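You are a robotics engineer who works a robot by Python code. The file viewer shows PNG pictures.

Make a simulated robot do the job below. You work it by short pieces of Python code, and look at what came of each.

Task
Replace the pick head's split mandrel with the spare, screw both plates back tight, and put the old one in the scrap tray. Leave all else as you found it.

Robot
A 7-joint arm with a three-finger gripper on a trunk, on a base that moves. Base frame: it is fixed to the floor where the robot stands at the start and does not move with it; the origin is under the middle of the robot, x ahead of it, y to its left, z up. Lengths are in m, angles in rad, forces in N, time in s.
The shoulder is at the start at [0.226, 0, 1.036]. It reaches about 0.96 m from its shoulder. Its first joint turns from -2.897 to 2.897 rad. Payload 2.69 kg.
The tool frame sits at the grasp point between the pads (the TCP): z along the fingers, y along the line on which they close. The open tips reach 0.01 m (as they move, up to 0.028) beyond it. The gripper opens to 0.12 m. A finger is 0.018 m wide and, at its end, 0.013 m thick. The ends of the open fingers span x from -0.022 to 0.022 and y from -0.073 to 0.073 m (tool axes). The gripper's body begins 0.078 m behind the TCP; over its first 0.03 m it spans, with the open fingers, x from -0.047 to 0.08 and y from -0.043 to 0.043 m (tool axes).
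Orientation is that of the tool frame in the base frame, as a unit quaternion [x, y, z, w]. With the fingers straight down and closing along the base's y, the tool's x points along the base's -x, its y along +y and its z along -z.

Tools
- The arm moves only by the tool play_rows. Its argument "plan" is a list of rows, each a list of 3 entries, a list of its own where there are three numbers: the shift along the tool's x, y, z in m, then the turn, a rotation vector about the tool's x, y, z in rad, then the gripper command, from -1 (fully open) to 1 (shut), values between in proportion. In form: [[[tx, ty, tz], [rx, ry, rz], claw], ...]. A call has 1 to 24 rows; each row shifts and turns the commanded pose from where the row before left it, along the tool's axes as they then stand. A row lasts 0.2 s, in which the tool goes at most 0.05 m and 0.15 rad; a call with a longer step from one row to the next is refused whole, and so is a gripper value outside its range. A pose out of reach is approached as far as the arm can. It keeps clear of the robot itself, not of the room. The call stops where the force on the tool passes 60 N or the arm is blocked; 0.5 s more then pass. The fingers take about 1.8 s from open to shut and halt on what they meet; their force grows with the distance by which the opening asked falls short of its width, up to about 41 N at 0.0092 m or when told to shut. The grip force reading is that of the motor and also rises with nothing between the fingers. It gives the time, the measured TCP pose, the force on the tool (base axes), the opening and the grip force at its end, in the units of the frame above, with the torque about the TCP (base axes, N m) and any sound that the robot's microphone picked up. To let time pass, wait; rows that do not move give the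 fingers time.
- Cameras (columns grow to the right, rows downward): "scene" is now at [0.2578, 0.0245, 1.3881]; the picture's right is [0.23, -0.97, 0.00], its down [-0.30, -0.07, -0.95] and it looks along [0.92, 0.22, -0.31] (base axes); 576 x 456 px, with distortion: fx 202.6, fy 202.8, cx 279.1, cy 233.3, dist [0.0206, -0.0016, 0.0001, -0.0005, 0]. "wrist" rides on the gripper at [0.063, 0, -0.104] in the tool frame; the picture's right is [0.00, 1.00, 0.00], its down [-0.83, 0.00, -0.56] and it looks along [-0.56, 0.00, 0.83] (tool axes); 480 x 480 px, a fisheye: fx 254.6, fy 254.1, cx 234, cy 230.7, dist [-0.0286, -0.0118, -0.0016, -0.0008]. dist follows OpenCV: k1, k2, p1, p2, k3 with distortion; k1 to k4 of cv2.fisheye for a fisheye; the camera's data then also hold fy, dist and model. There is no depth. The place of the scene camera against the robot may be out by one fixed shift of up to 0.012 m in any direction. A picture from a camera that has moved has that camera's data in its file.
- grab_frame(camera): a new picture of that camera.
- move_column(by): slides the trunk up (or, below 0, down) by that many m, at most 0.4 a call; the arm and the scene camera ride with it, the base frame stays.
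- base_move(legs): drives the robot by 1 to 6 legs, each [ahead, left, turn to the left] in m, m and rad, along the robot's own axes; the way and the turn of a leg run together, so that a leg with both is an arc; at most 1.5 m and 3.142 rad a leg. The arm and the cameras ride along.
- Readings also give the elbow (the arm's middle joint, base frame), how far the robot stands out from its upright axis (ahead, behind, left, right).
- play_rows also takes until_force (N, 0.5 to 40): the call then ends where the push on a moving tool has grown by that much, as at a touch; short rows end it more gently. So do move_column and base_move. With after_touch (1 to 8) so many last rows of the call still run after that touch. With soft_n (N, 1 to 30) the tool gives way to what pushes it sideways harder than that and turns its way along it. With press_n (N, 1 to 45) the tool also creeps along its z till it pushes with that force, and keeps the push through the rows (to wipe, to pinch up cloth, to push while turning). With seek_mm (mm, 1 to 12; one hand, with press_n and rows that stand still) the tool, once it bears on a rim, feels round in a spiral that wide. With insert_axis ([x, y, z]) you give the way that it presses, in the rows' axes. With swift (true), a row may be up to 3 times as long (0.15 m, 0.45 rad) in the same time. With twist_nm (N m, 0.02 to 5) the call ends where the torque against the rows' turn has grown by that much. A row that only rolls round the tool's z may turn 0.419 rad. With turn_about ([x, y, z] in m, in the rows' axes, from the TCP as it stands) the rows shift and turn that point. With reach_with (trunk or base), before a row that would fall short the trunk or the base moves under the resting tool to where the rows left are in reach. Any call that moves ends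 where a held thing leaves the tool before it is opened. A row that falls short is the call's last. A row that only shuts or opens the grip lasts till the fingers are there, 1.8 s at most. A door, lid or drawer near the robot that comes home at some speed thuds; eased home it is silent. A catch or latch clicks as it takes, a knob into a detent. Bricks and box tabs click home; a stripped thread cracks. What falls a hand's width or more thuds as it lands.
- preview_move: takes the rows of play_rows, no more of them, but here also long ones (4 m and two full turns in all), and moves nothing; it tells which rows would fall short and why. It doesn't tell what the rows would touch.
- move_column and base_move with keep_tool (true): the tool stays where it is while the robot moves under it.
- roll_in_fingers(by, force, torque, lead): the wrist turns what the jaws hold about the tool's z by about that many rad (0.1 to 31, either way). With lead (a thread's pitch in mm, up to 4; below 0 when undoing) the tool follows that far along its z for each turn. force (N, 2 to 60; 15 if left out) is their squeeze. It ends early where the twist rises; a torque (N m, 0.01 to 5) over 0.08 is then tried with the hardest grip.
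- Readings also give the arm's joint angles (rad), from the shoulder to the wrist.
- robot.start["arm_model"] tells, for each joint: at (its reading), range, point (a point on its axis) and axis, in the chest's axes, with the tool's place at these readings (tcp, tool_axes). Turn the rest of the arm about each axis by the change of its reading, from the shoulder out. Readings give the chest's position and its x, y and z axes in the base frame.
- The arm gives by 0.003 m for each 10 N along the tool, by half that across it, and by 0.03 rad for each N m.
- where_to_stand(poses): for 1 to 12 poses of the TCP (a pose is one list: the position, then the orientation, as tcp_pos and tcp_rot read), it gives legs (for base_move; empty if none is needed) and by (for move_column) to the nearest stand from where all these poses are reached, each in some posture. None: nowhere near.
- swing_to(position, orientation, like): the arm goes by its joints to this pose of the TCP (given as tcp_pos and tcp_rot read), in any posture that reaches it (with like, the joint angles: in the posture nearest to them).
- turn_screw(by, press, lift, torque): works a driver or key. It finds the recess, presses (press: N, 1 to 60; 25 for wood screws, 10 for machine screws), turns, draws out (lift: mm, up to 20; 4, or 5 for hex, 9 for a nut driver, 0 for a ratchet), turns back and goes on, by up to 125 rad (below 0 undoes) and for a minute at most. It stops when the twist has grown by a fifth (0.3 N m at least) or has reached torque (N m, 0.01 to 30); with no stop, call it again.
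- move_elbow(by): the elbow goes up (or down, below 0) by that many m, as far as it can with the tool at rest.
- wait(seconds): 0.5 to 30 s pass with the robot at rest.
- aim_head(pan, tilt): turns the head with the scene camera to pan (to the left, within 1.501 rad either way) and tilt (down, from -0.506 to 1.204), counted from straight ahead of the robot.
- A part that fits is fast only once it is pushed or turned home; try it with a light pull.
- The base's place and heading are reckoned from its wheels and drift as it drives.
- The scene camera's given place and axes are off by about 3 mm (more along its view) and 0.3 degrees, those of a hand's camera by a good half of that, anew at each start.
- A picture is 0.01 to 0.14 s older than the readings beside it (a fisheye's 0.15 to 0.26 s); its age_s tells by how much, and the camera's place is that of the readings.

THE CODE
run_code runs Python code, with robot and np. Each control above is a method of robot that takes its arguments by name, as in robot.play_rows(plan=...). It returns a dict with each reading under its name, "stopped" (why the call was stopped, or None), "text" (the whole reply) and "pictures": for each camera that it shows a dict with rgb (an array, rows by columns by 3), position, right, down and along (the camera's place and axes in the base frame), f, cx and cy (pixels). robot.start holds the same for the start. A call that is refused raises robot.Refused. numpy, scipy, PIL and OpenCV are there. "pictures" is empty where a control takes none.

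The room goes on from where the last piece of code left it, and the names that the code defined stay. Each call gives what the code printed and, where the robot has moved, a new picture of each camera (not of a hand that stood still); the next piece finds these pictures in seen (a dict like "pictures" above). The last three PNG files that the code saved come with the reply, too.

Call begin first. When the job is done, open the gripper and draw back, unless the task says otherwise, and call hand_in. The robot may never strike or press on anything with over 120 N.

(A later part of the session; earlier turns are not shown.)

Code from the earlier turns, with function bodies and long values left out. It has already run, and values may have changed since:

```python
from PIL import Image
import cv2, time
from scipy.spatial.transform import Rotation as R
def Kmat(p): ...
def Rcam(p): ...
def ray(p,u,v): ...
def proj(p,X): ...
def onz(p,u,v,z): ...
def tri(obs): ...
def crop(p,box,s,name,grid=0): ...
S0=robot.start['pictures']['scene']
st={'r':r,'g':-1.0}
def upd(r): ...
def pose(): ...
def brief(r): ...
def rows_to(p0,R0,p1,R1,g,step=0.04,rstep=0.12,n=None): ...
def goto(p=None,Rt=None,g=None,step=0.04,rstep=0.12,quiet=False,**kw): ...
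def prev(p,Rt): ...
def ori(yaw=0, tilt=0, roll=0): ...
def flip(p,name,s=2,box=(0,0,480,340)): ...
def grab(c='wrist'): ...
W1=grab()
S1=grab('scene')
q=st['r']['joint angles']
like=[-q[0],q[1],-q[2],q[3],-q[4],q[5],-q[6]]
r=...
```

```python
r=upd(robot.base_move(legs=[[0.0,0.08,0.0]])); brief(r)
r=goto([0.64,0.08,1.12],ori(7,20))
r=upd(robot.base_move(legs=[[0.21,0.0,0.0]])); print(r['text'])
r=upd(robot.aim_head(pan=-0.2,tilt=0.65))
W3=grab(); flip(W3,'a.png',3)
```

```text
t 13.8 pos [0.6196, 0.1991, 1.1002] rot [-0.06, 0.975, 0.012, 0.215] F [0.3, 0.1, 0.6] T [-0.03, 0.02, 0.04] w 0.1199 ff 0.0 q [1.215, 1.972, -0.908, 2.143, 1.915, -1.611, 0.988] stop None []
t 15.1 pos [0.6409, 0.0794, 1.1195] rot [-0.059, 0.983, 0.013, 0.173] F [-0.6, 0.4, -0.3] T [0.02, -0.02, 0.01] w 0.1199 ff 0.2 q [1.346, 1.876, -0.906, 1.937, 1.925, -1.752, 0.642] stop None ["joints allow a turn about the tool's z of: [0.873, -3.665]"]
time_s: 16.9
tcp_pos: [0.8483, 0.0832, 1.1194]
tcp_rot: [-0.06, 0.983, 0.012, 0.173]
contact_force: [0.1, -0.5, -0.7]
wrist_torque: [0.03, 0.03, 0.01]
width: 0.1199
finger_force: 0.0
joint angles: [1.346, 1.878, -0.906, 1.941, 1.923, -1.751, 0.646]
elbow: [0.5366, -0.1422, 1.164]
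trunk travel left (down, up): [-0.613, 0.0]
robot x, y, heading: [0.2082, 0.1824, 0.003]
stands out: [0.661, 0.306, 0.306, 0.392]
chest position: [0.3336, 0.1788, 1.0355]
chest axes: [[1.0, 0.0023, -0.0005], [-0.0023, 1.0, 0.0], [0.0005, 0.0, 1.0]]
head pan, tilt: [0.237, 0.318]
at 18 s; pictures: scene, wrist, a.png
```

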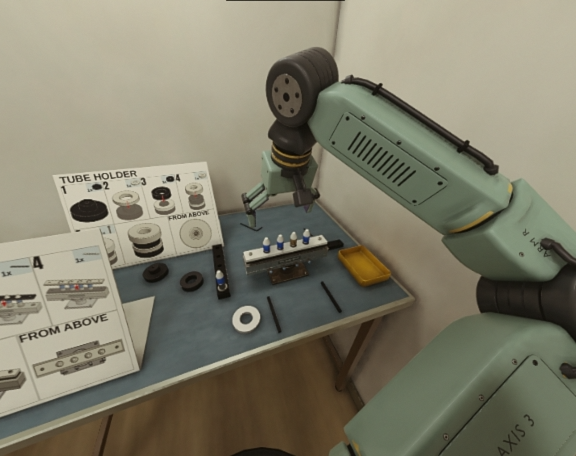

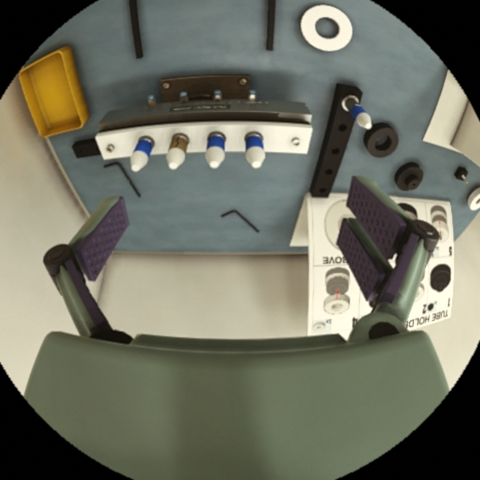

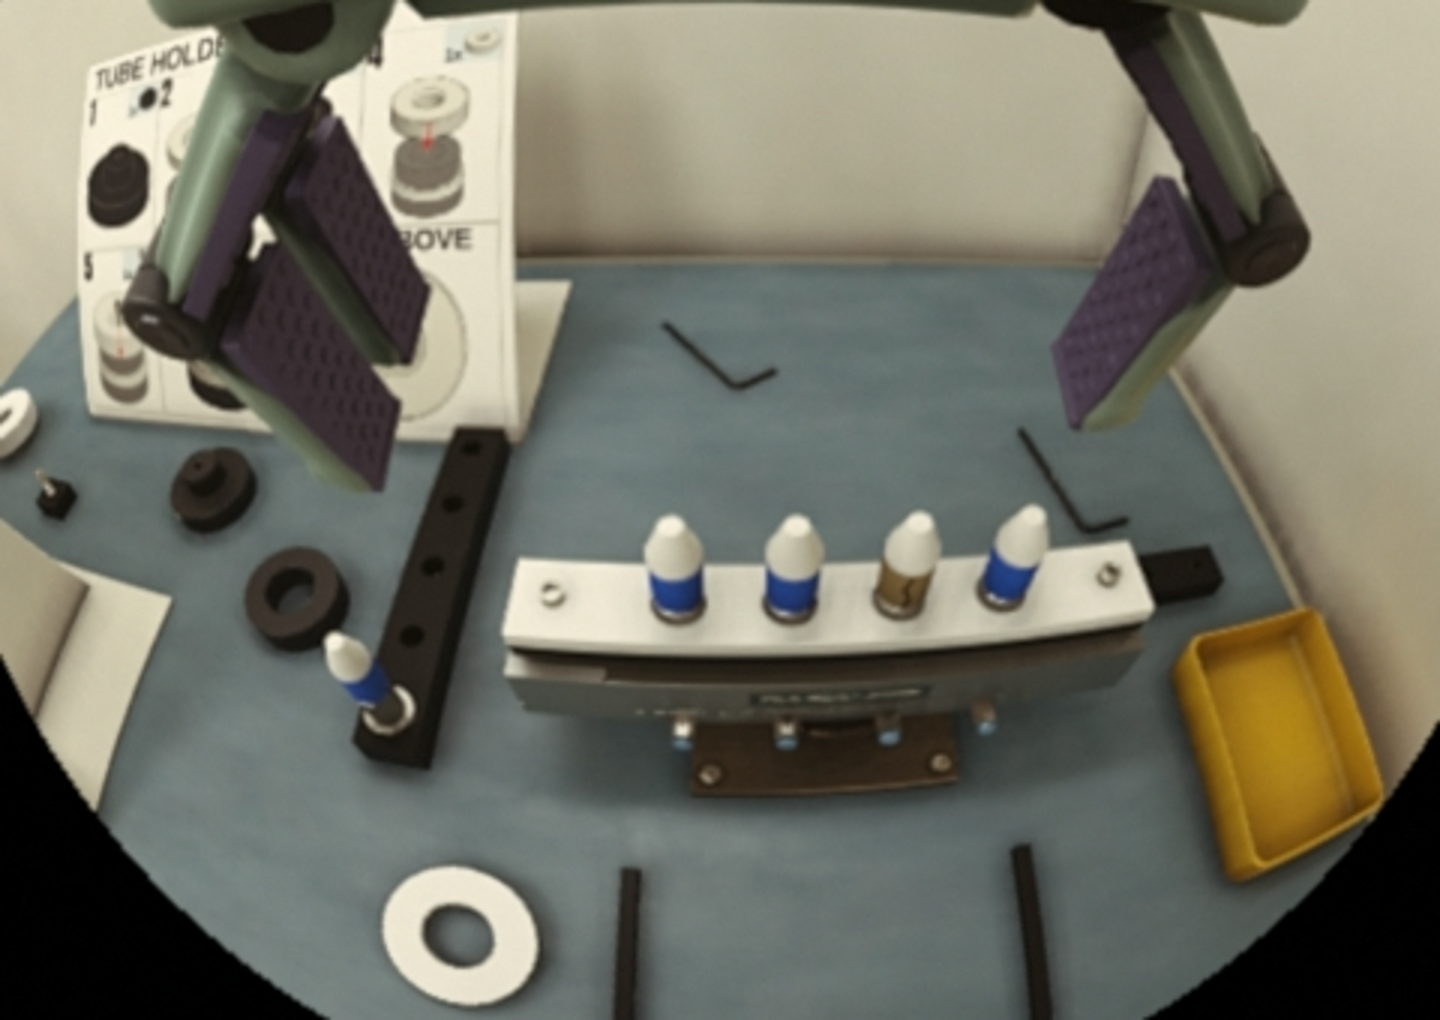

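```python
V={'W3':W3}
def view(name,p,Rt,**k):
    r=goto(p,Rt,quiet=True,**k); robot.wait(seconds=0.5); V[name]=grab(); V[name]['tcp']=pose(); 
    if 'out of reach' in r['text'] or r['stopped']: brief(r)
    return V[name]
view('a',[0.92,0.05,1.06],ori(7,0)); print(st['r']['text'])
view('b',[0.95,-0.08,1.05],ori(7,0)); print(st['r']['text'])
view('c',[1.05,-0.03,1.05],ori(7,0)); print(st['r']['text'])
for n in 'abc': crop(V[n],(0,0,480,340),3,n+'.png',20)
```

```text
time_s: 19.3
tcp_pos: [0.9204, 0.0505, 1.0606]
tcp_rot: [-0.061, 0.998, 0.003, -0.003]
contact_force: [0.0, 0.1, -0.7]
wrist_torque: [0.02, 0.01, -0.01]
width: 0.1199
finger_force: 0.0
joint angles: [1.086, 1.901, -1.222, 1.534, 1.916, -1.915, 0.449]
elbow: [0.6206, -0.1056, 1.1657]
joints allow a turn about the tool's z of: [2.618, -3.491]
trunk travel left (down, up): [-0.613, 0.0]
robot x, y, heading: [0.2082, 0.1783, -0.0]
stands out: [0.763, 0.306, 0.306, 0.351]
chest position: [0.3337, 0.1788, 1.0354]
chest axes: [[1.0, 0.0023, 0.0003], [-0.0023, 1.0, 0.0], [-0.0003, 0.0, 1.0]]
head pan, tilt: [-0.199, 0.648]
time_s: 21.1
tcp_pos: [0.9495, -0.0821, 1.0504]
tcp_rot: [-0.061, 0.998, -0.002, 0.003]
contact_force: [-0.4, 0.8, -0.7]
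wrist_torque: [-0.06, -0.01, 0.0]
width: 0.1199
finger_force: 0.0
joint angles: [1.127, 1.906, -1.326, 1.23, 1.817, -1.897, 0.065]
elbow: [0.6105, -0.1116, 1.1612]
joints allow a turn about the tool's z of: [2.967, -2.967]
trunk travel left (down, up): [-0.613, 0.0]
robot x, y, heading: [0.2082, 0.1784, -0.0]
stands out: [0.789, 0.306, 0.306, 0.359]
chest position: [0.3335, 0.1785, 1.0348]
chest axes: [[1.0, 0.0023, 0.0], [-0.0023, 1.0, 0.0], [0.0, 0.0, 1.0]]
head pan, tilt: [-0.199, 0.648]
time_s: 22.9
tcp_pos: [1.0495, -0.0307, 1.0515]
tcp_rot: [-0.061, 0.998, 0.001, 0.0]
contact_force: [-0.3, 0.6, 0.6]
wrist_torque: [0.01, 0.06, 0.0]
width: 0.1199
finger_force: 0.1
joint angles: [0.719, 1.913, -1.433, 0.737, 1.707, -1.916, -0.056]
elbow: [0.7117, -0.0159, 1.1621]
joints allow a turn about the tool's z of: [3.142, -2.967]
trunk travel left (down, up): [-0.613, 0.0]
robot x, y, heading: [0.2081, 0.1783, -0.0]
stands out: [0.89, 0.306, 0.306, 0.306]
chest position: [0.3343, 0.1783, 1.0357]
chest axes: [[1.0, 0.0023, 0.0], [-0.0023, 1.0, 0.0], [0.0, 0.0, 1.0]]
head pan, tilt: [-0.199, 0.648]
at 23 s; pictures: scene, wrist, a.png, b.png, c.png
```

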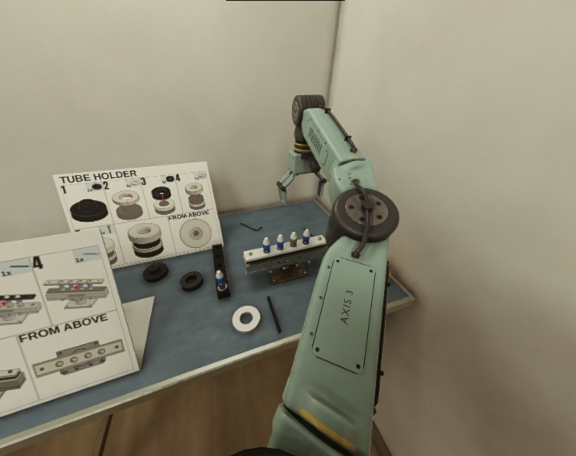

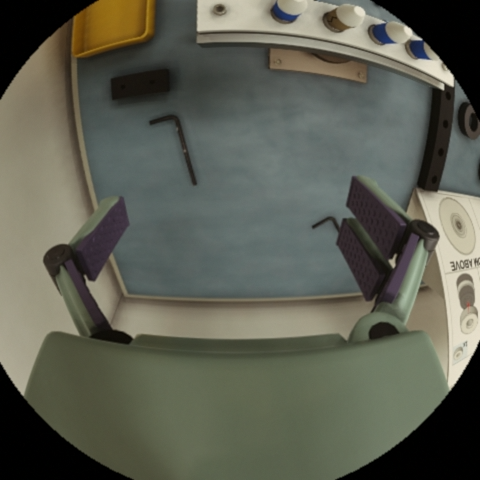

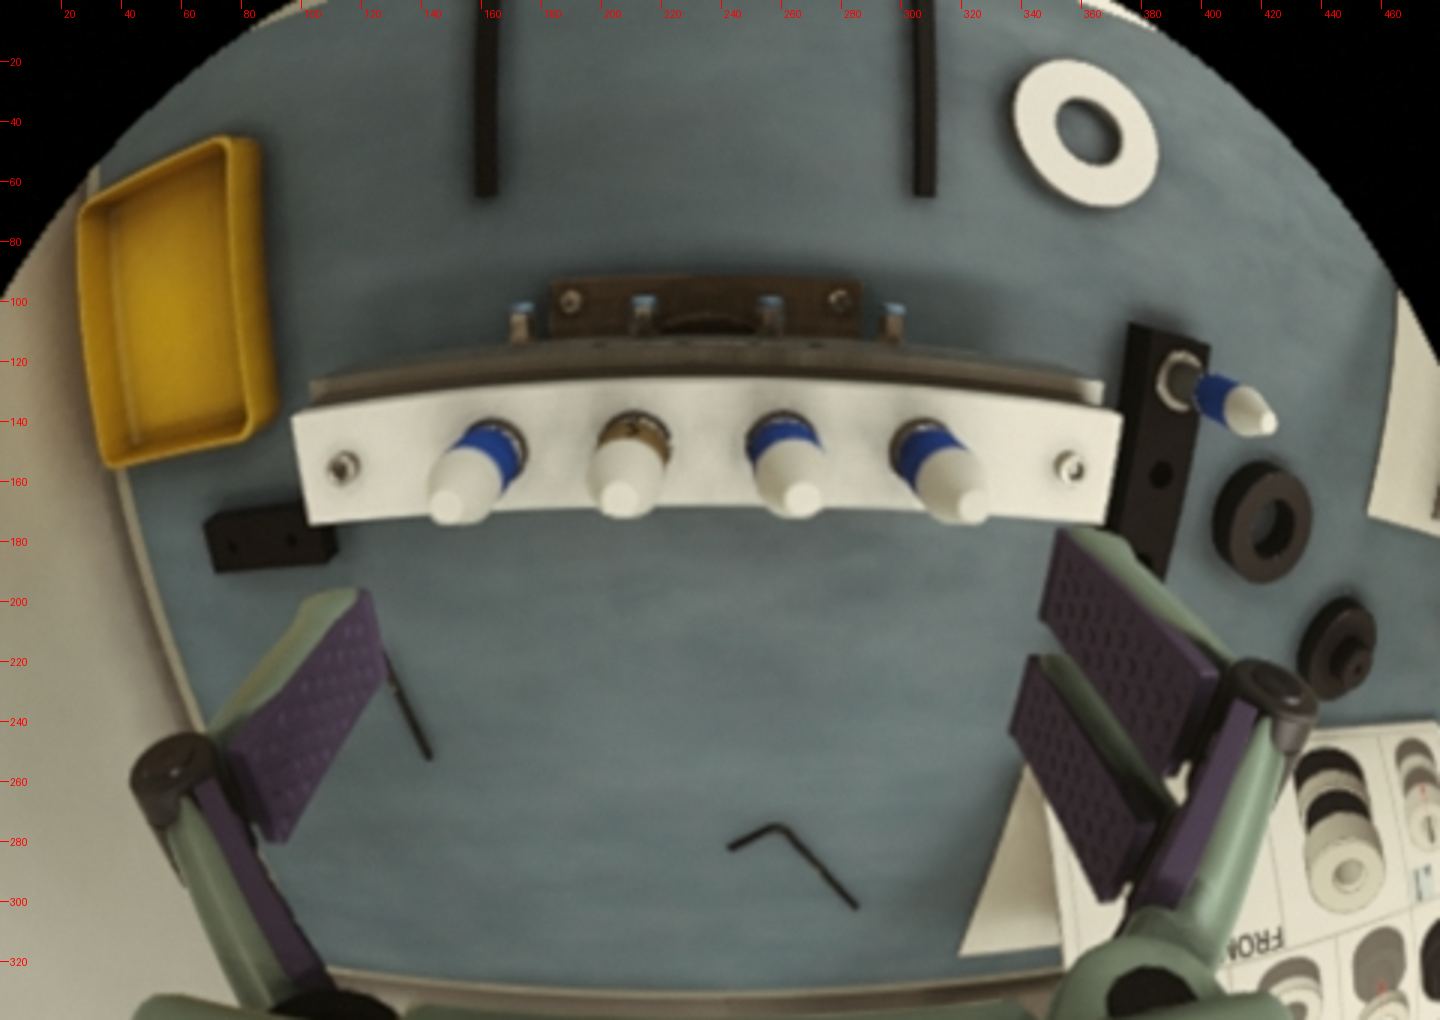

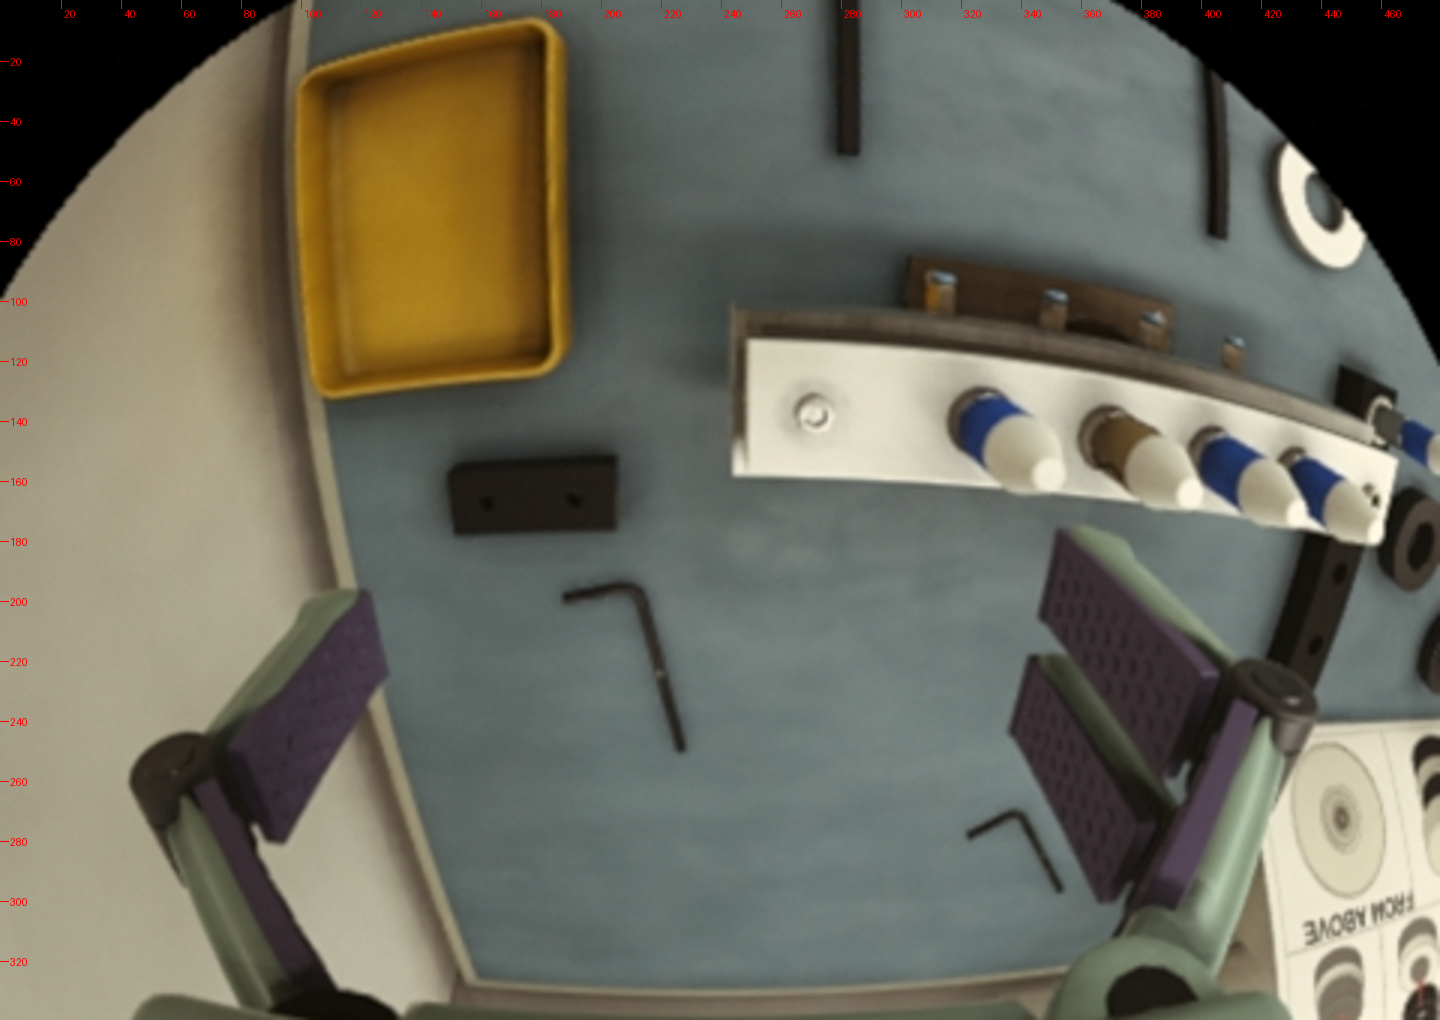

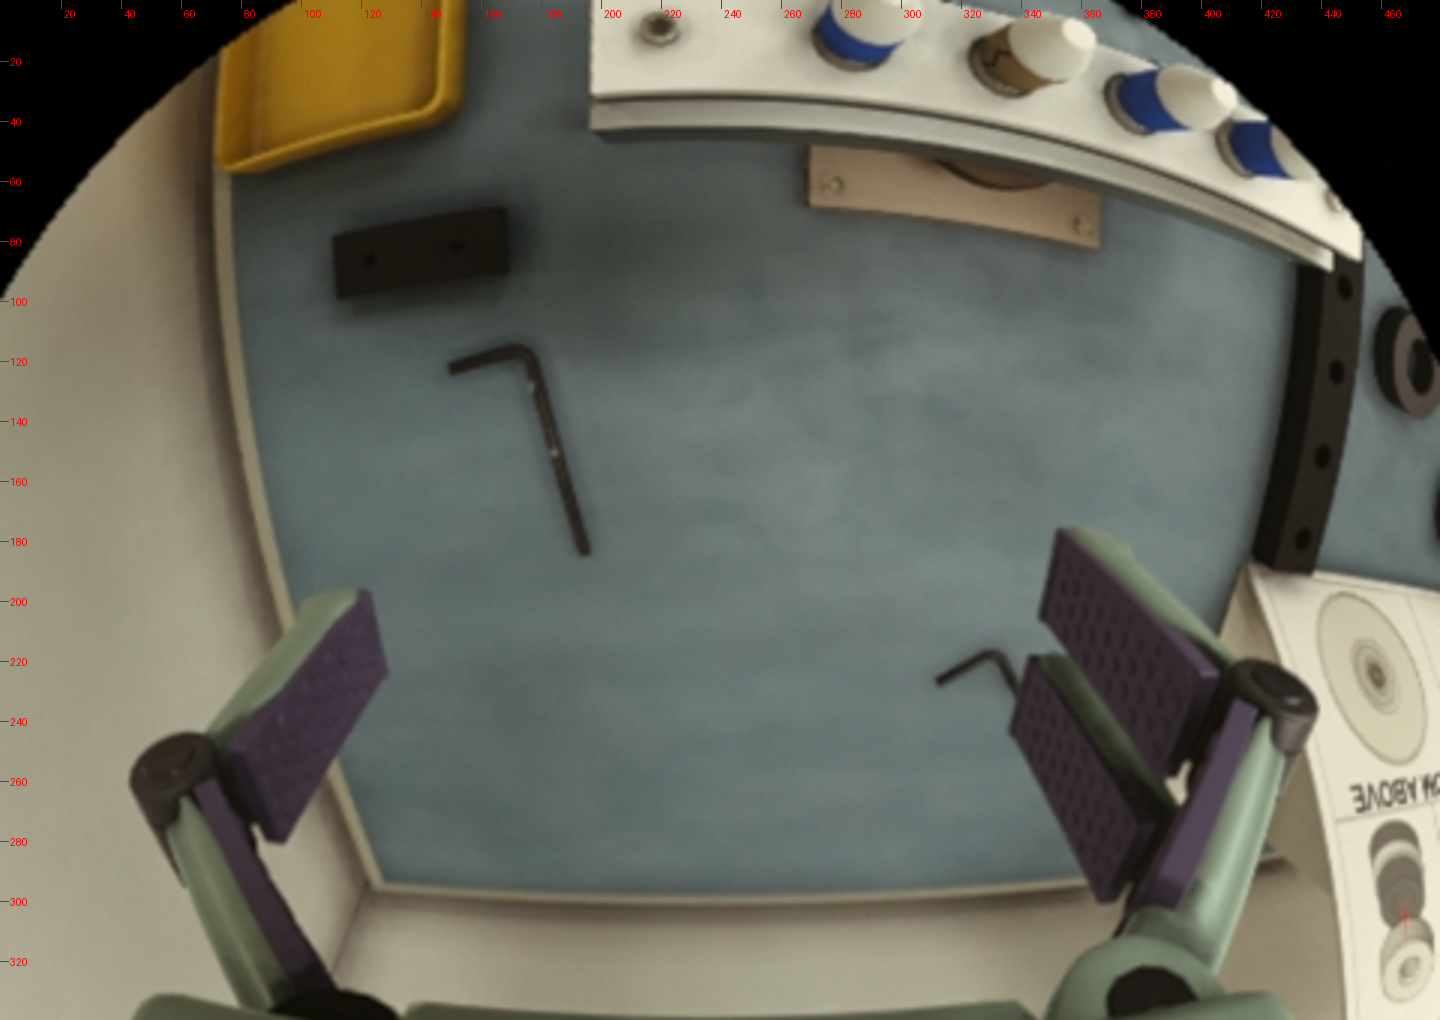

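```python
def P(n,x,y,s=3,o=(0,0)): return (V[n],x/s-.5+o[0],y/s-.5+o[1])
def PF(n,x,y,s=3): return (V[n],480-x/s-.5,340-y/s-.5)
feat={
'screwR':[P('a',343,467),P('b',814,413),P('c',659,27),PF('W3',1109,572)],
'screwL':[P('a',1071,467),PF('W3',553,592),P('b',1371,495)],
'plate fR':[P('a',292,416),P('b',748,339),PF('W3',1154,606)],
'plate bR':[P('a',309,524),P('c',592,97),PF('W3',1130,541)],
'plate fL':[P('a',1122,414),P('b',1397,459),PF('W3',503,632)],
'plate bL':[P('a',1105,523),P('c',1362,258),PF('W3',519,559)],
'tip1':[P('a',446,505),P('b',1047,474),PF('W3',1033,513)],
'tip2':[P('a',620,499),P('b',1188,494),P('c',1078,41),PF('W3',919,520)],
'tip3':[P('a',802,498),P('b',1295,512),P('c',1222,97),PF('W3',796,522)],
'tip4':[P('a',972,505),P('b',1373,530),PF('W3',672,522)],
'spare':[P('a',1267,420),PF('W3',335,640)],
'hole1':[P('a',232,548),P('b',487,503),P('c',369,261)],
'hole2':[P('a',292,540),P('b',574,500),P('c',457,246)],
'key1 long':[P('a',431,759),P('b',682,752),P('c',585,555),PF('W3',1021,429)],
'key1 short':[P('b',563,598),P('c',448,369),PF('W3',1128,520)],
'key2 long':[P('a',858,909),P('b',1062,891),PF('W3',664,323)],
'key2 short':[P('a',727,848),P('b',967,835),P('c',935,682),PF('W3',777,371)],
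'railR':[P('a',486,197),P('b',849,155),PF('W3',1020,845)],
'railL':[P('a',925,197),P('b',1217,238),PF('W3',631,869)],
'boltR':[P('a',571,301),PF('W3',941,762)],
}
for k,o in feat.items(): print(k,*tri(o))
```

```text
screwR [ 0.9269 -0.0563  0.964 ] [array([-1.,  1.]), array([ 0.6, -0.1]), array([0. , 0.1]), array([ 0.3, -0.7])]
screwL [0.8991 0.1562 0.9636] [array([-0.9, -0.1]), array([ 0.3, -0.6]), array([0.5, 0.7])]
plate fR [ 0.9112 -0.0753  0.961 ] [array([-1.2,  0.5]), array([0.8, 0.8]), array([ 0.3, -0.9])]
plate bR [ 0.9472 -0.0714  0.9599] [array([-0.3,  0.5]), array([-1.3, -0.8]), array([ 1. , -0.2])]
plate fL [0.8795 0.1709 0.9604] [array([-1. ,  0.7]), array([0.5, 0.1]), array([ 0.3, -0.6])]
plate bL [0.9141 0.1756 0.9612] [array([-0.9, -0.4]), array([0.2, 0.1]), array([0.5, 0.3])]
tip1 [ 0.9213 -0.0098  1.0056] [array([-1.4,  1.1]), array([0.7, 0.2]), array([ 0.5, -0.9])]
tip2 [0.917  0.0307 1.0046] [array([-1.1,  1.3]), array([0.1, 0.5]), array([-0.3, -0.9]), array([ 0.9, -0.8])]
tip3 [0.9115 0.0707 1.005 ] [array([-1.2,  1.4]), array([0.2, 0.8]), array([ 0.3, -0.4]), array([ 0.5, -1.3])]
tip4 [0.9059 0.1099 1.0058] [array([-1.3,  1. ]), array([0.8, 0.6]), array([ 0.3, -1.2])]
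spare [0.8625 0.2423 0.9503] [array([0.3, 0.3]), array([-0.3, -0.3])]
hole1 [ 0.9956 -0.1629  0.8768] [array([-0.1, -0.2]), array([0.2, 0.2]), array([-0.1,  0.1])]
hole2 [ 0.9911 -0.1278  0.8758] [array([-0.1,  0.1]), array([ 0.3, -0.2]), array([-0.2,  0.2])]
key1 long [ 1.1179 -0.0713  0.8645] [array([-0.8, -0. ]), array([ 0.3, -0.1]), array([-0.1,  0.1]), array([ 0.6, -0.1])]
key1 short [ 1.0415 -0.1323  0.8641] [array([-0.1,  0. ]), array([-0.3, -0.2]), array([0.3, 0.1])]
key2 long [1.206  0.1824 0.8635] [array([-0.5, -0.3]), array([0.2, 0.4]), array([ 0.3, -0.1])]
key2 short [1.16   0.0937 0.8639] [array([-0.4, -0.1]), array([0. , 0.5]), array([ 0. , -0.2]), array([ 0.3, -0.1])]
railR [ 0.8418 -0.0435  0.8654] [array([-0.5,  0.2]), array([ 0.1, -0.1]), array([ 0.4, -0.1])]
railL [0.8202 0.1228 0.864 ] [array([-0.7, -0.1]), array([0.2, 0.1]), array([0.5, 0. ])]
boltR [ 0.8832 -0.0045  0.8737] [array([-0.6, -0.2]), array([0.5, 0.1])]
at 23 s; pictures: none, as the robot has not moved
```

```python
r=goto([1.03,-0.05,1.05],ori(7,0),quiet=True)
GP={}
for g in (0.5,0.85,1.0):
    r=upd(robot.play_rows(plan=[[[0,0,0],[0,0,0],g]]*3)); st['g']=g; robot.wait(seconds=0.5); brief(r); GP[g]=grab()
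im=Image.new('RGB',(1500,900))
for i,g in enumerate(GP):
    im.paste(Image.fromarray(GP[g]['rgb']).crop((170,130,295,355)).resize((500,900),Image.BICUBIC),(500*i,0))
im.save('a.png')
S2=grab('scene'); crop(S2,(260,130,360,230),8,'b.png')
```

```text
t 25.9 pos [1.0314, -0.049, 1.0497] rot [-0.062, 0.998, 0.0, 0.001] F [0.1, -0.6, -0.7] T [-0.01, 0.01, -0.01] w 0.0298 ff 0.1 q [0.82, 1.913, -1.424, 0.852, 1.742, -1.901, -0.037] stop None ['mean force: [0.21, -0.05, 0.03]', "joints allow a turn about the tool's z of: [2.967, -2.967]"]
t 27.6 pos [1.0314, -0.049, 1.0497] rot [-0.062, 0.998, 0.0, 0.001] F [-0.7, 0.1, -0.5] T [0.0, -0.01, -0.04] w 0.0087 ff 0.1 q [0.82, 1.913, -1.424, 0.852, 1.742, -1.901, -0.037] stop None ['mean force: [-0.04, -0.01, -0.07]', "joints allow a turn about the tool's z of: [2.967, -2.967]"]
t 29.1 pos [1.0314, -0.049, 1.0497] rot [-0.062, 0.998, 0.0, 0.001] F [-0.9, -0.3, -0.7] T [-0.02, 0.0, 0.0] w 0.0002 ff 33.4 q [0.82, 1.913, -1.424, 0.852, 1.742, -1.901, -0.037] stop None ['mean force: [0.39, 0.14, 0.04]', "joints allow a turn about the tool's z of: [2.967, -2.967]"]
at 30 s; pictures: scene, wrist, a.png, b.png
```

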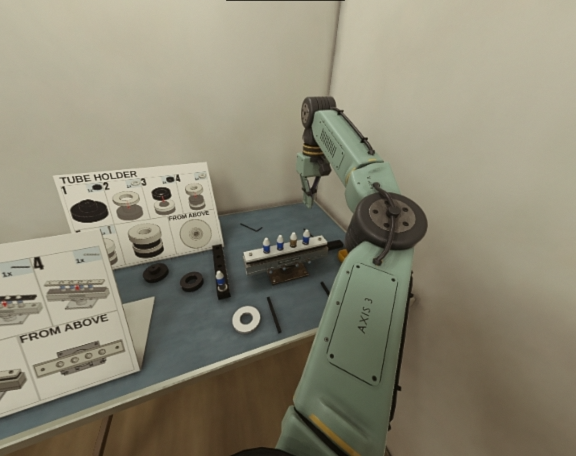

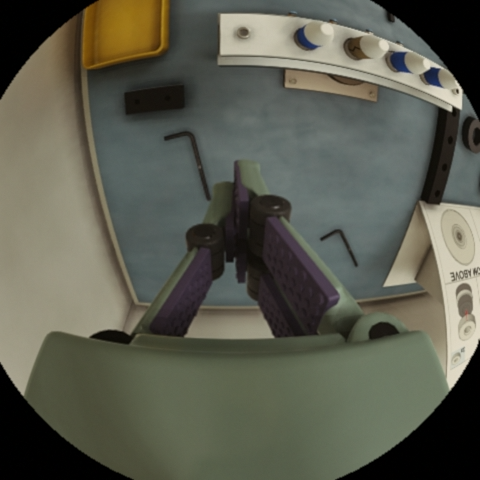

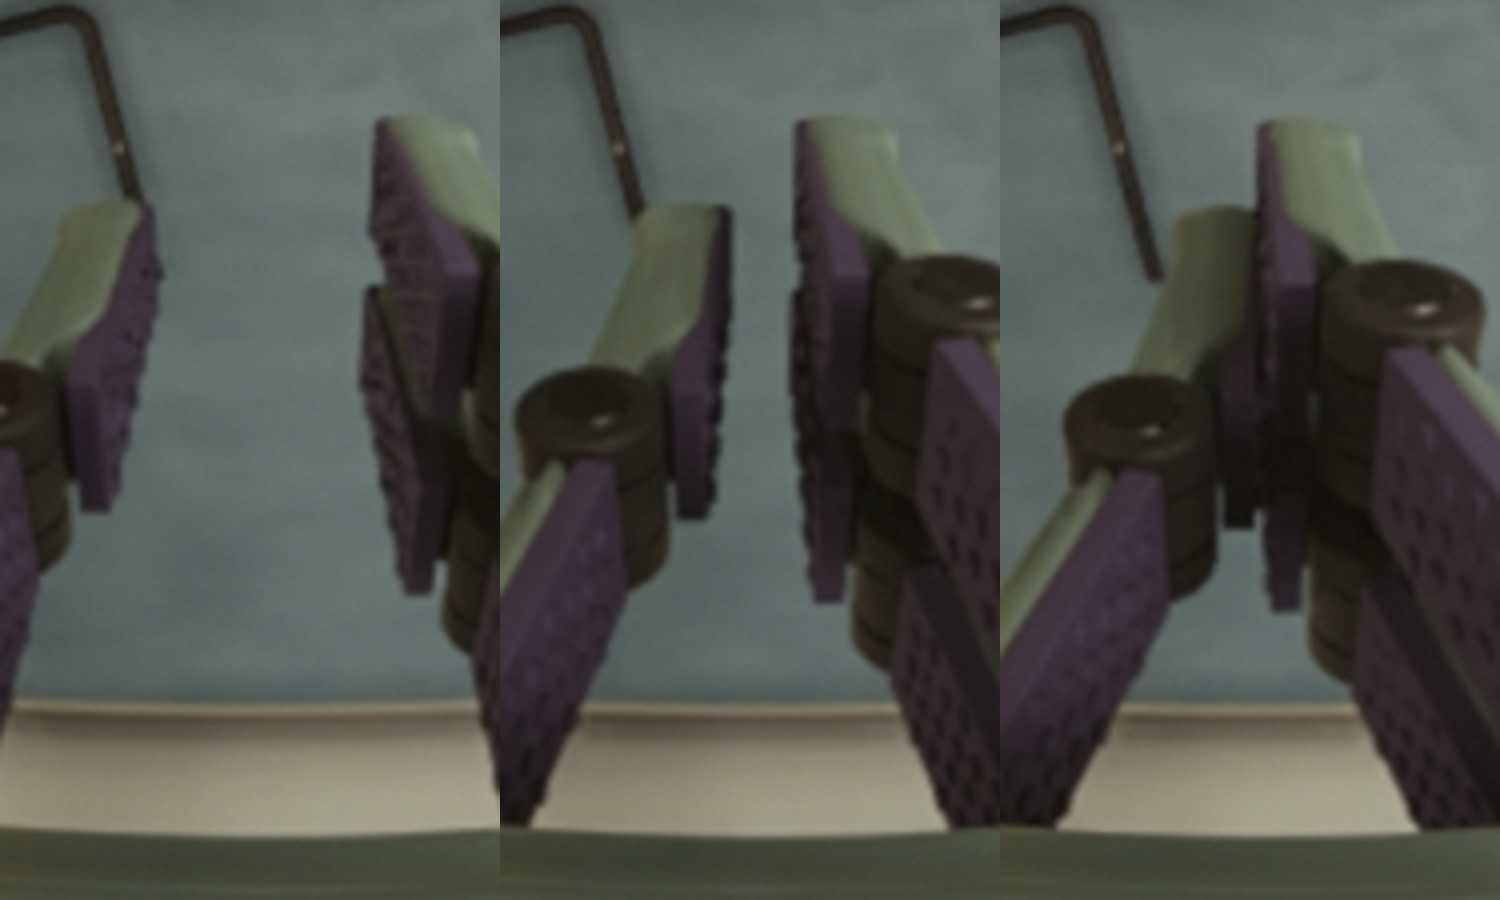

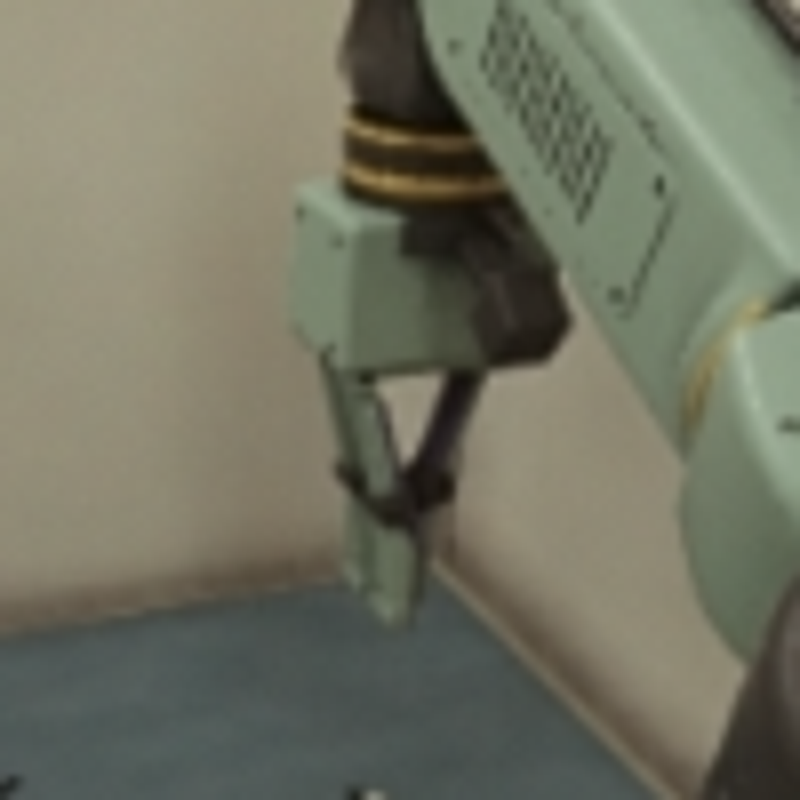

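```python
def toolcam(p):
    tp,tr=pose(); q=dict(p); q['position']=tr.inv().apply(p['position']-tp)
    for k in('right','down','along'): q[k]=tr.inv().apply(p[k])
    return q
TC=toolcam(GP[0.5]); print({k:TC[k] for k in('position','right','down','along')})
def ony(p,u,v,y):
    o,d=ray(p,u,v); return o+d*(y-o[1])/d[1]
for nm,x,y,s in [('F tip+',378,118,1),('F tip-',370,237,1),('B tip+',367,288,1),('B tip-',360,380,1),('F base+',447,277,1),('F base-',440,420,1),('S tip+',150,205,-1),('S tip-',162,272,-1),('S base-',112,510,-1)]:
    print(nm,ony(TC,170+x/4-.5,130+y/4-.5,s*0.015))
YAW=7.45
fv=np.array([np.cos(np.radians(YAW)),np.sin(np.radians(YAW)),0]); lv=np.array([-fv[1],fv[0],0]); zv=np.array([0,0,1.])
sR=np.array([0.9269,-0.0563,0.964]); sL=np.array([0.8991,0.1562,0.9636])
st['g']=0.85
t=sR+0.065*fv-0.01*lv
goto([t[0],t[1],1.05],ori(YAW,0),quiet=True)
view('d',[t[0],t[1],0.94],ori(YAW,0),step=0.02); brief(st['r'])
u,v=proj(V['d'],sR); print(u,v)
crop(V['d'],(int(u)-60,int(v)-60,int(u)+60,int(v)+60),8,'a.png',10)
```

```text
{'position': array([ 0.064 , -0.0016, -0.1053]), 'right': array([0.0044, 1.    , 0.002 ]), 'down': array([-0.833 ,  0.0048, -0.5533]), 'along': array([-0.5533,  0.0007,  0.8329])}
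F tip+ [0.0217 0.015  0.0306]
F tip- [0.0025 0.015  0.0324]
B tip+ [-0.006   0.015   0.0322]
B tip- [-0.0233  0.015   0.0335]
F base+ [ 0.0249  0.015  -0.0261]
F base- [ 0.0124  0.015  -0.03  ]
S tip+ [ 0.016  -0.015   0.0116]
S tip- [ 0.0013 -0.015   0.0225]
S base- [ 0.0041 -0.015  -0.033 ]
t 32.3 pos [0.9922, -0.0572, 0.9394] rot [-0.067, 0.998, -0.003, -0.001] F [-1.0, -1.3, -1.0] T [0.01, 0.0, -0.01] w 0.0101 ff 0.1 q [1.047, 1.756, -1.443, 1.269, 1.707, -1.749, 0.113] stop None ["joints allow a turn about the tool's z of: [2.967, -2.967]"]
268.90770991803674 79.37323837857798
at 33 s; pictures: scene, wrist, a.png
```

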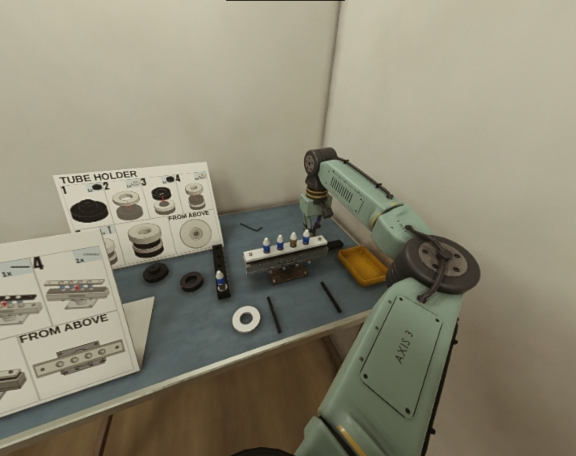

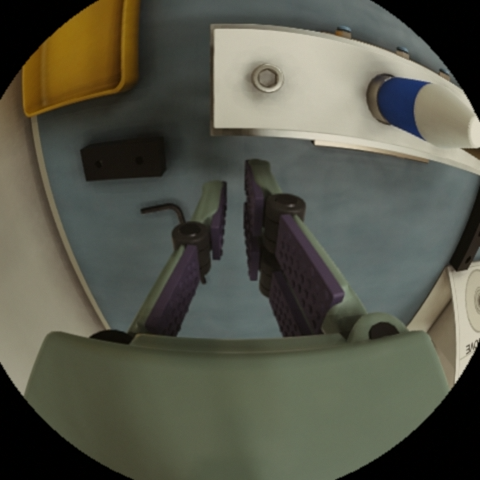

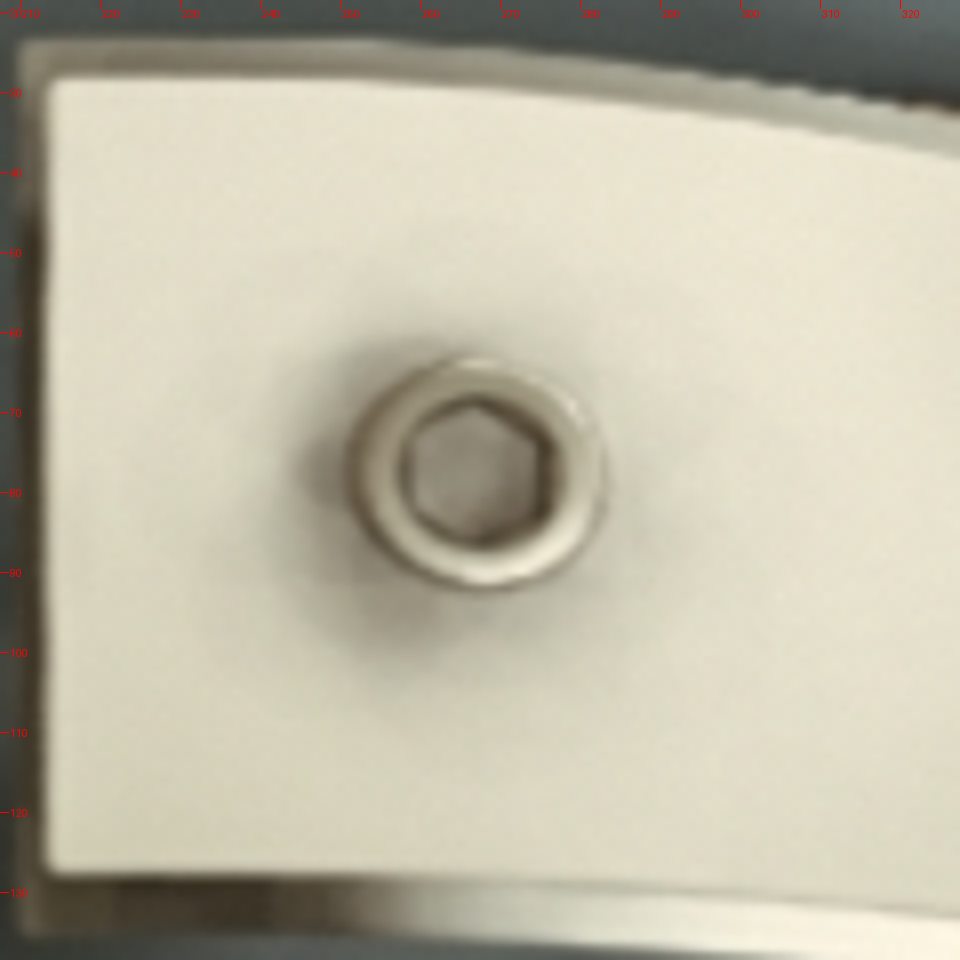

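```python
def gray(p): return cv2.cvtColor(p['rgb'],cv2.COLOR_RGB2GRAY).astype(np.float32)
ref=gray(V['d'])[20:135,205:330]
def shift(a,b):
    M=np.eye(2,3,dtype=np.float32)
    cc,M=cv2.findTransformECC(a,b,M,cv2.MOTION_TRANSLATION,(3,100,1e-5),None,3); return M[:,2]
for i in range(8):
    d=[[0.004,0,0],[0,0.004,0],[-0.004,0,0],[0,-0.004,0]][i%4]
    robot.play_rows(plan=[[d,[0,0,0],0.85]])
    r=upd(robot.play_rows(plan=[[[-x for x in d],[0,0,0],0.85]]))
    r2=upd(robot.wait(seconds=0.5)); w=grab()
    tc=toolcam(w)
    print(r['tcp_pos'],r2['tcp_pos'],r2['tcp_rot'],'cam',w['position'],w['along'],'tc',tc['position'],'img',shift(ref,gray(w)[20:135,205:330]),'pred',proj(w,sR)-proj(V['d'],sR))
```

```text
[0.9917, -0.056, 0.9393] [0.9918, -0.056, 0.9393] [-0.067, 0.998, -0.001, -0.001] cam [ 0.9306 -0.0645  1.0429] [ 0.5474  0.0733 -0.8337] tc [ 0.062  -0.0004 -0.1035] img [0.2322 0.0435] pred [-4.6841 -2.7333]
[0.9919, -0.0567, 0.9399] [0.9919, -0.057, 0.9399] [-0.067, 0.998, -0.001, -0.001] cam [ 0.9304 -0.0644  1.043 ] [ 0.5474  0.0733 -0.8337] tc [ 0.0622  0.0007 -0.103 ] img [-0.1991  0.6116] pred [-5.1805 -2.1853]
[0.9929, -0.0576, 0.9378] [0.9928, -0.0577, 0.9379] [-0.067, 0.998, -0.001, -0.001] cam [ 0.9307 -0.0647  1.043 ] [ 0.5474  0.0734 -0.8337] tc [ 0.0627  0.0012 -0.105 ] img [ 0.5787 -0.044 ] pred [-4.0341 -2.9075]
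[0.9926, -0.0567, 0.9387] [0.9927, -0.0566, 0.9386] [-0.067, 0.998, -0.001, -0.001] cam [ 0.9309 -0.0646  1.0431] [ 0.5474  0.0734 -0.8337] tc [ 0.0625  0.0001 -0.1044] img [ 0.3121 -0.4401] pred [-4.299  -3.5574]
[0.9908, -0.0556, 0.9397] [0.9908, -0.0555, 0.9397] [-0.068, 0.998, -0.002, -0.001] cam [ 0.9308 -0.0645  1.043 ] [ 0.5474  0.0733 -0.8337] tc [ 0.0609 -0.0012 -0.1032] img [ 0.1132 -0.429 ] pred [-4.6183 -3.3272]
[0.992, -0.0567, 0.9401] [0.992, -0.0565, 0.9402] [-0.068, 0.998, -0.002, -0.002] cam [ 0.9303 -0.0642  1.043 ] [ 0.5474  0.0733 -0.8337] tc [ 0.0626  0.0004 -0.1025] img [-0.744   0.6972] pred [-5.8654 -1.9978]
[0.9921, -0.0571, 0.9378] [0.9921, -0.0571, 0.9379] [-0.068, 0.998, -0.002, -0.002] cam [ 0.931  -0.0642  1.0425] [ 0.5474  0.0733 -0.8337] tc [ 0.0619  0.0009 -0.1043] img [-0.7702 -1.0966] pred [-5.3286 -4.1545]
[0.9927, -0.0572, 0.9379] [0.9927, -0.0572, 0.9378] [-0.067, 0.998, -0.002, -0.001] cam [ 0.9307 -0.0643  1.0426] [ 0.5474  0.0733 -0.8337] tc [ 0.0626  0.0008 -0.1047] img [-0.6345 -0.3687] pred [-5.2128 -3.1798]
at 47 s; pictures: scene, wrist
```

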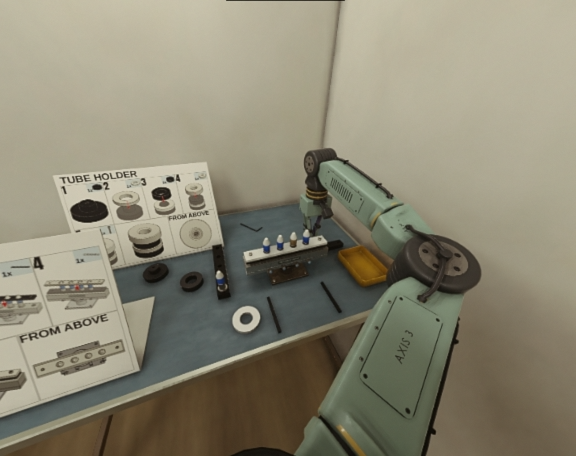

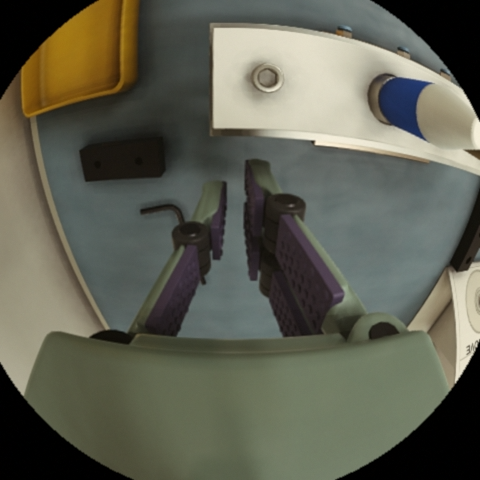

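```python
def rep(tag):
    w=grab(); print(tag,st['r']['tcp_pos'],st['r']['tcp_rot'],st['r']['joint angles'],'cam',w['position'],w['along'],w['right'],'img',shift(ref,gray(w)[20:135,205:330]),'pred',proj(w,sR)-proj(V['d'],sR))
print(V['d']['position'],V['d']['along'],V['d']['right'])
rep('still')
for dz in (0.01,0.02,0.04,0.04):
    robot.play_rows(plan=[[[0,0,-dz],[0,0,0],0.85]])
    r=upd(robot.play_rows(plan=[[[0,0,dz/2],[0,0,0],0.85]]*2)); w=r['pictures']
    print(list(w.keys()))
    upd(robot.wait(seconds=0.5)); rep(str(dz))
```

```text
[ 0.9299 -0.0662  1.0441] [ 0.5488  0.0728 -0.8327] [-0.1371  0.9905 -0.0037]
still [0.9927, -0.0572, 0.9378] [-0.067, 0.998, -0.002, -0.001] [1.049, 1.761, -1.454, 1.271, 1.716, -1.74, 0.113] cam [ 0.9307 -0.0643  1.0426] [ 0.5474  0.0733 -0.8337] [-0.1386  0.9903 -0.0038] img [-0.6337 -0.3663] pred [-5.2128 -3.1798]
[]
0.01 [0.9932, -0.0565, 0.9389] [-0.067, 0.998, -0.002, -0.002] [1.047, 1.756, -1.447, 1.271, 1.71, -1.745, 0.115] cam [ 0.9309 -0.0642  1.0426] [ 0.5474  0.0733 -0.8337] [-0.1387  0.9903 -0.0039] img [-0.8724 -0.7733] pred [-5.4146 -3.8403]
[]
0.02 [0.9923, -0.0564, 0.9394] [-0.067, 0.998, -0.002, -0.002] [1.047, 1.761, -1.45, 1.269, 1.714, -1.744, 0.113] cam [ 0.9308 -0.0644  1.0429] [ 0.5474  0.0733 -0.8336] [-0.1387  0.9903 -0.0039] img [-0.2617 -0.5809] pred [-4.9098 -3.4287]
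[]
0.04 [0.991, -0.0561, 0.9392] [-0.067, 0.998, -0.002, -0.002] [1.049, 1.758, -1.443, 1.272, 1.71, -1.749, 0.115] cam [ 0.9293 -0.0658  1.0444] [ 0.5485  0.0727 -0.833 ] [-0.1376  0.9904 -0.0043] img [-0.5745  1.3612] pred [-1.565   1.6962]
[]
0.04 [0.9918, -0.0561, 0.9393] [-0.067, 0.998, -0.002, -0.002] [1.047, 1.765, -1.454, 1.271, 1.719, -1.742, 0.115] cam [ 0.9313 -0.0661  1.0451] [ 0.5485  0.0736 -0.8329] [-0.1389  0.9903 -0.0039] img [-2.6966 -0.3881] pred [ 0.0348 -3.9946]
at 55 s; pictures: scene, wrist
```

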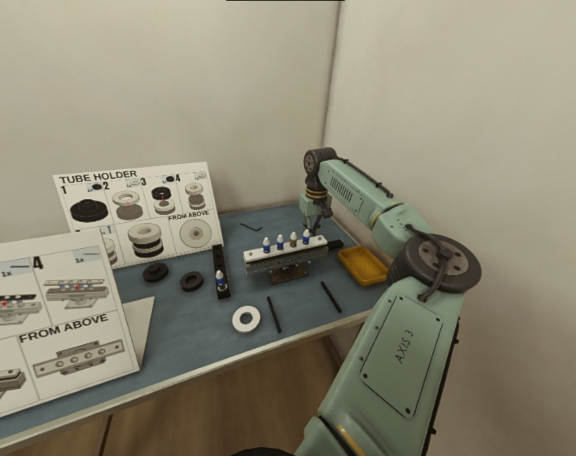

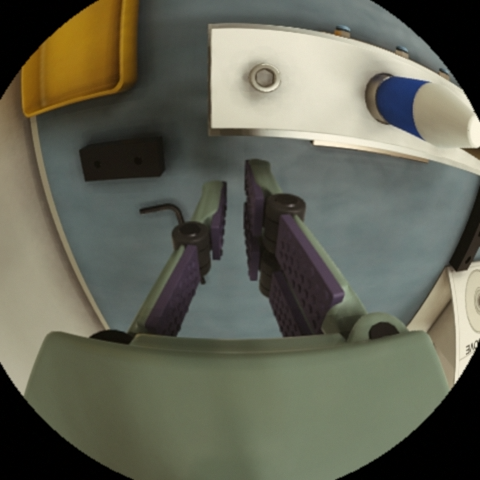

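```python
st['p']=np.array([0.9921,-0.0566,0.9390]); st['R']=R.from_quat([-0.0672,0.9977,-0.0017,-0.0014]); st['n']=12
def meas(r=None):
    r=r or st['r']; return np.array(r['tcp_pos'],float),R.from_quat(r['tcp_rot'])
def pose(): return st['p'].copy(),st['R']
def resync(r=None):
    st['p'],st['R']=meas(r); st['n']=1
def fuse(r):
    mp,mR=meas(r); k=1/(min(st['n'],40)+1)
    st['p']=st['p']+k*(mp-st['p']); st['R']=R.from_rotvec(k*(mR*st['R'].inv()).as_rotvec())*st['R']; st['n']+=1
def play(rows,free=True,**kw):
    for i in range(0,len(rows),24):
        ch=rows[i:i+24]
        r=upd(robot.play_rows(plan=ch,**kw)); st['g']=ch[-1][2]
        bad=r['stopped'] or 'out of reach' in r['text']
        if bad or any(k in kw for k in('press_n','soft_n','seek_mm')):
            resync(r)
            if bad: return r
        else:
            for t,w,g in ch:
                dR=R.from_rotvec(w)
                if 'turn_about' in kw:
                    a=np.array(kw['turn_about']); st['p']=st['p']+st['R'].apply(np.array(t)+a-dR.apply(a))
                else: st['p']=st['p']+st['R'].apply(t)
                st['R']=st['R']*dR
    if free and np.linalg.norm(r['contact_force'])<2.5:
        if np.linalg.norm(meas(r)[0]-st['p'])>0.004: print('!! resync',meas(r)[0]-st['p']); resync(r)
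        else: fuse(r)
    return r
def goto(p=None,Rt=None,g=None,step=0.04,rstep=0.12,quiet=False,**kw):
    p0,R0=pose()
    p1=p0 if p is None else np.array(p,float); R1=R0 if Rt is None else Rt
    r=play(rows_to(p0,R0,p1,R1,st['g'] if g is None else g,step,rstep),**kw)
    if not quiet or r['stopped'] or 'out of reach' in r['text']: brief(r)
    return r
def snap(name):
    r=upd(robot.wait(seconds=0.5)); w=grab(); w['tcp']=pose(); w['meas']=meas(r); w['given']={k:w[k].copy() for k in('position','right','down','along')}; V[name]=w; return w
def view(name,p,Rt,**k):
    goto(p,Rt,quiet=True,**k); return snap(name)
snap('k0')
c=(sR+sL)/2
goto(st['p']+[0,0,0.11],quiet=True)
CAL=[('k1',c+0.02*fv,1.05,0,0),('k2',c+0.03*fv-0.03*lv,1.05,-45,0),('k3',c-0.05*lv,1.05,-90,0),('k4',c-0.02*fv,1.05,-140,0),('k5',c+0.0*fv,1.05,-45,15),('k6',c+0.03*lv,1.05,45,0),('k7',c+0.05*lv,1.05,90,0),('k8',c-0.04*fv,1.06,0,25),('k9',c-0.09*fv,1.0,0,10)]
for n,p,z,yw,tl in CAL:
    if n=='k9': goto([p[0],p[1],1.05],ori(YAW+yw,tl),quiet=True)
    w=view(n,[p[0],p[1],z],ori(YAW+yw,tl),g=-0.2); print(n,w['meas'][0]-w['tcp'][0],(w['meas'][1]*w['tcp'][1].inv()).as_rotvec(),st['r']['elbow'],st['r']['joint angles'])
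im=Image.new('RGB',(1440,1020))
for i,(n,*_) in enumerate(CAL): im.paste(Image.fromarray(V[n]['rgb'][:340]),(480*(i%3),340*(i//3)))
im.save('a.png')
```

```text
k1 [ 0.0005 -0.0002  0.    ] [ 0.0042 -0.0012  0.0019] [0.6203, -0.0963, 1.1701] [1.073, 1.934, -1.285, 1.513, 1.932, -1.854, 0.414]
k2 [0.0001 0.     0.0006] [-0.0002 -0.0001  0.    ] [0.619, -0.091, 1.1859] [1.082, 1.988, -1.375, 1.422, 1.969, -1.806, 1.089]
k3 [-0.0001  0.0001 -0.0003] [0.0053 0.0003 0.0002] [0.5848, -0.1071, 1.1988] [1.192, 2.019, -1.379, 1.497, 2.019, -1.775, 1.838]
k4 [ 0.0007 -0.0012 -0.    ] [ 0.0033 -0.0026  0.0016] [0.5703, -0.1095, 1.2109] [1.225, 2.046, -1.333, 1.656, 2.073, -1.737, 2.847]
k5 [ 0.0002 -0.0008  0.0011] [ 0.0039 -0.0022 -0.0034] [0.5855, -0.1204, 1.1716] [1.199, 1.92, -1.194, 1.801, 1.749, -1.772, 1.328]
k6 [ 0.0008 -0.0008  0.0011] [ 0.0016  0.0008 -0.0024] [0.6249, -0.1041, 1.1572] [1.077, 1.878, -1.204, 1.625, 1.92, -1.901, -0.244]
k7 [ 0.0003 -0.0003  0.0004] [-0.0013 -0.0014 -0.004 ] [0.6315, -0.0958, 1.1636] [1.059, 1.902, -1.213, 1.648, 1.948, -1.88, -0.984]
k8 [-0.0003 -0.001   0.0004] [ 0.0073 -0.0071 -0.0051] [0.4844, -0.1578, 1.1617] [1.518, 1.881, -1.084, 2.03, 1.864, -1.45, 0.52]
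k9 [-0.0002  0.0009 -0.0008] [ 0.003  -0.0018 -0.003 ] [0.4821, -0.1587, 1.16] [1.524, 1.883, -1.189, 2.077, 1.948, -1.576, 0.522]
at 81 s; pictures: scene, wrist, a.png
```

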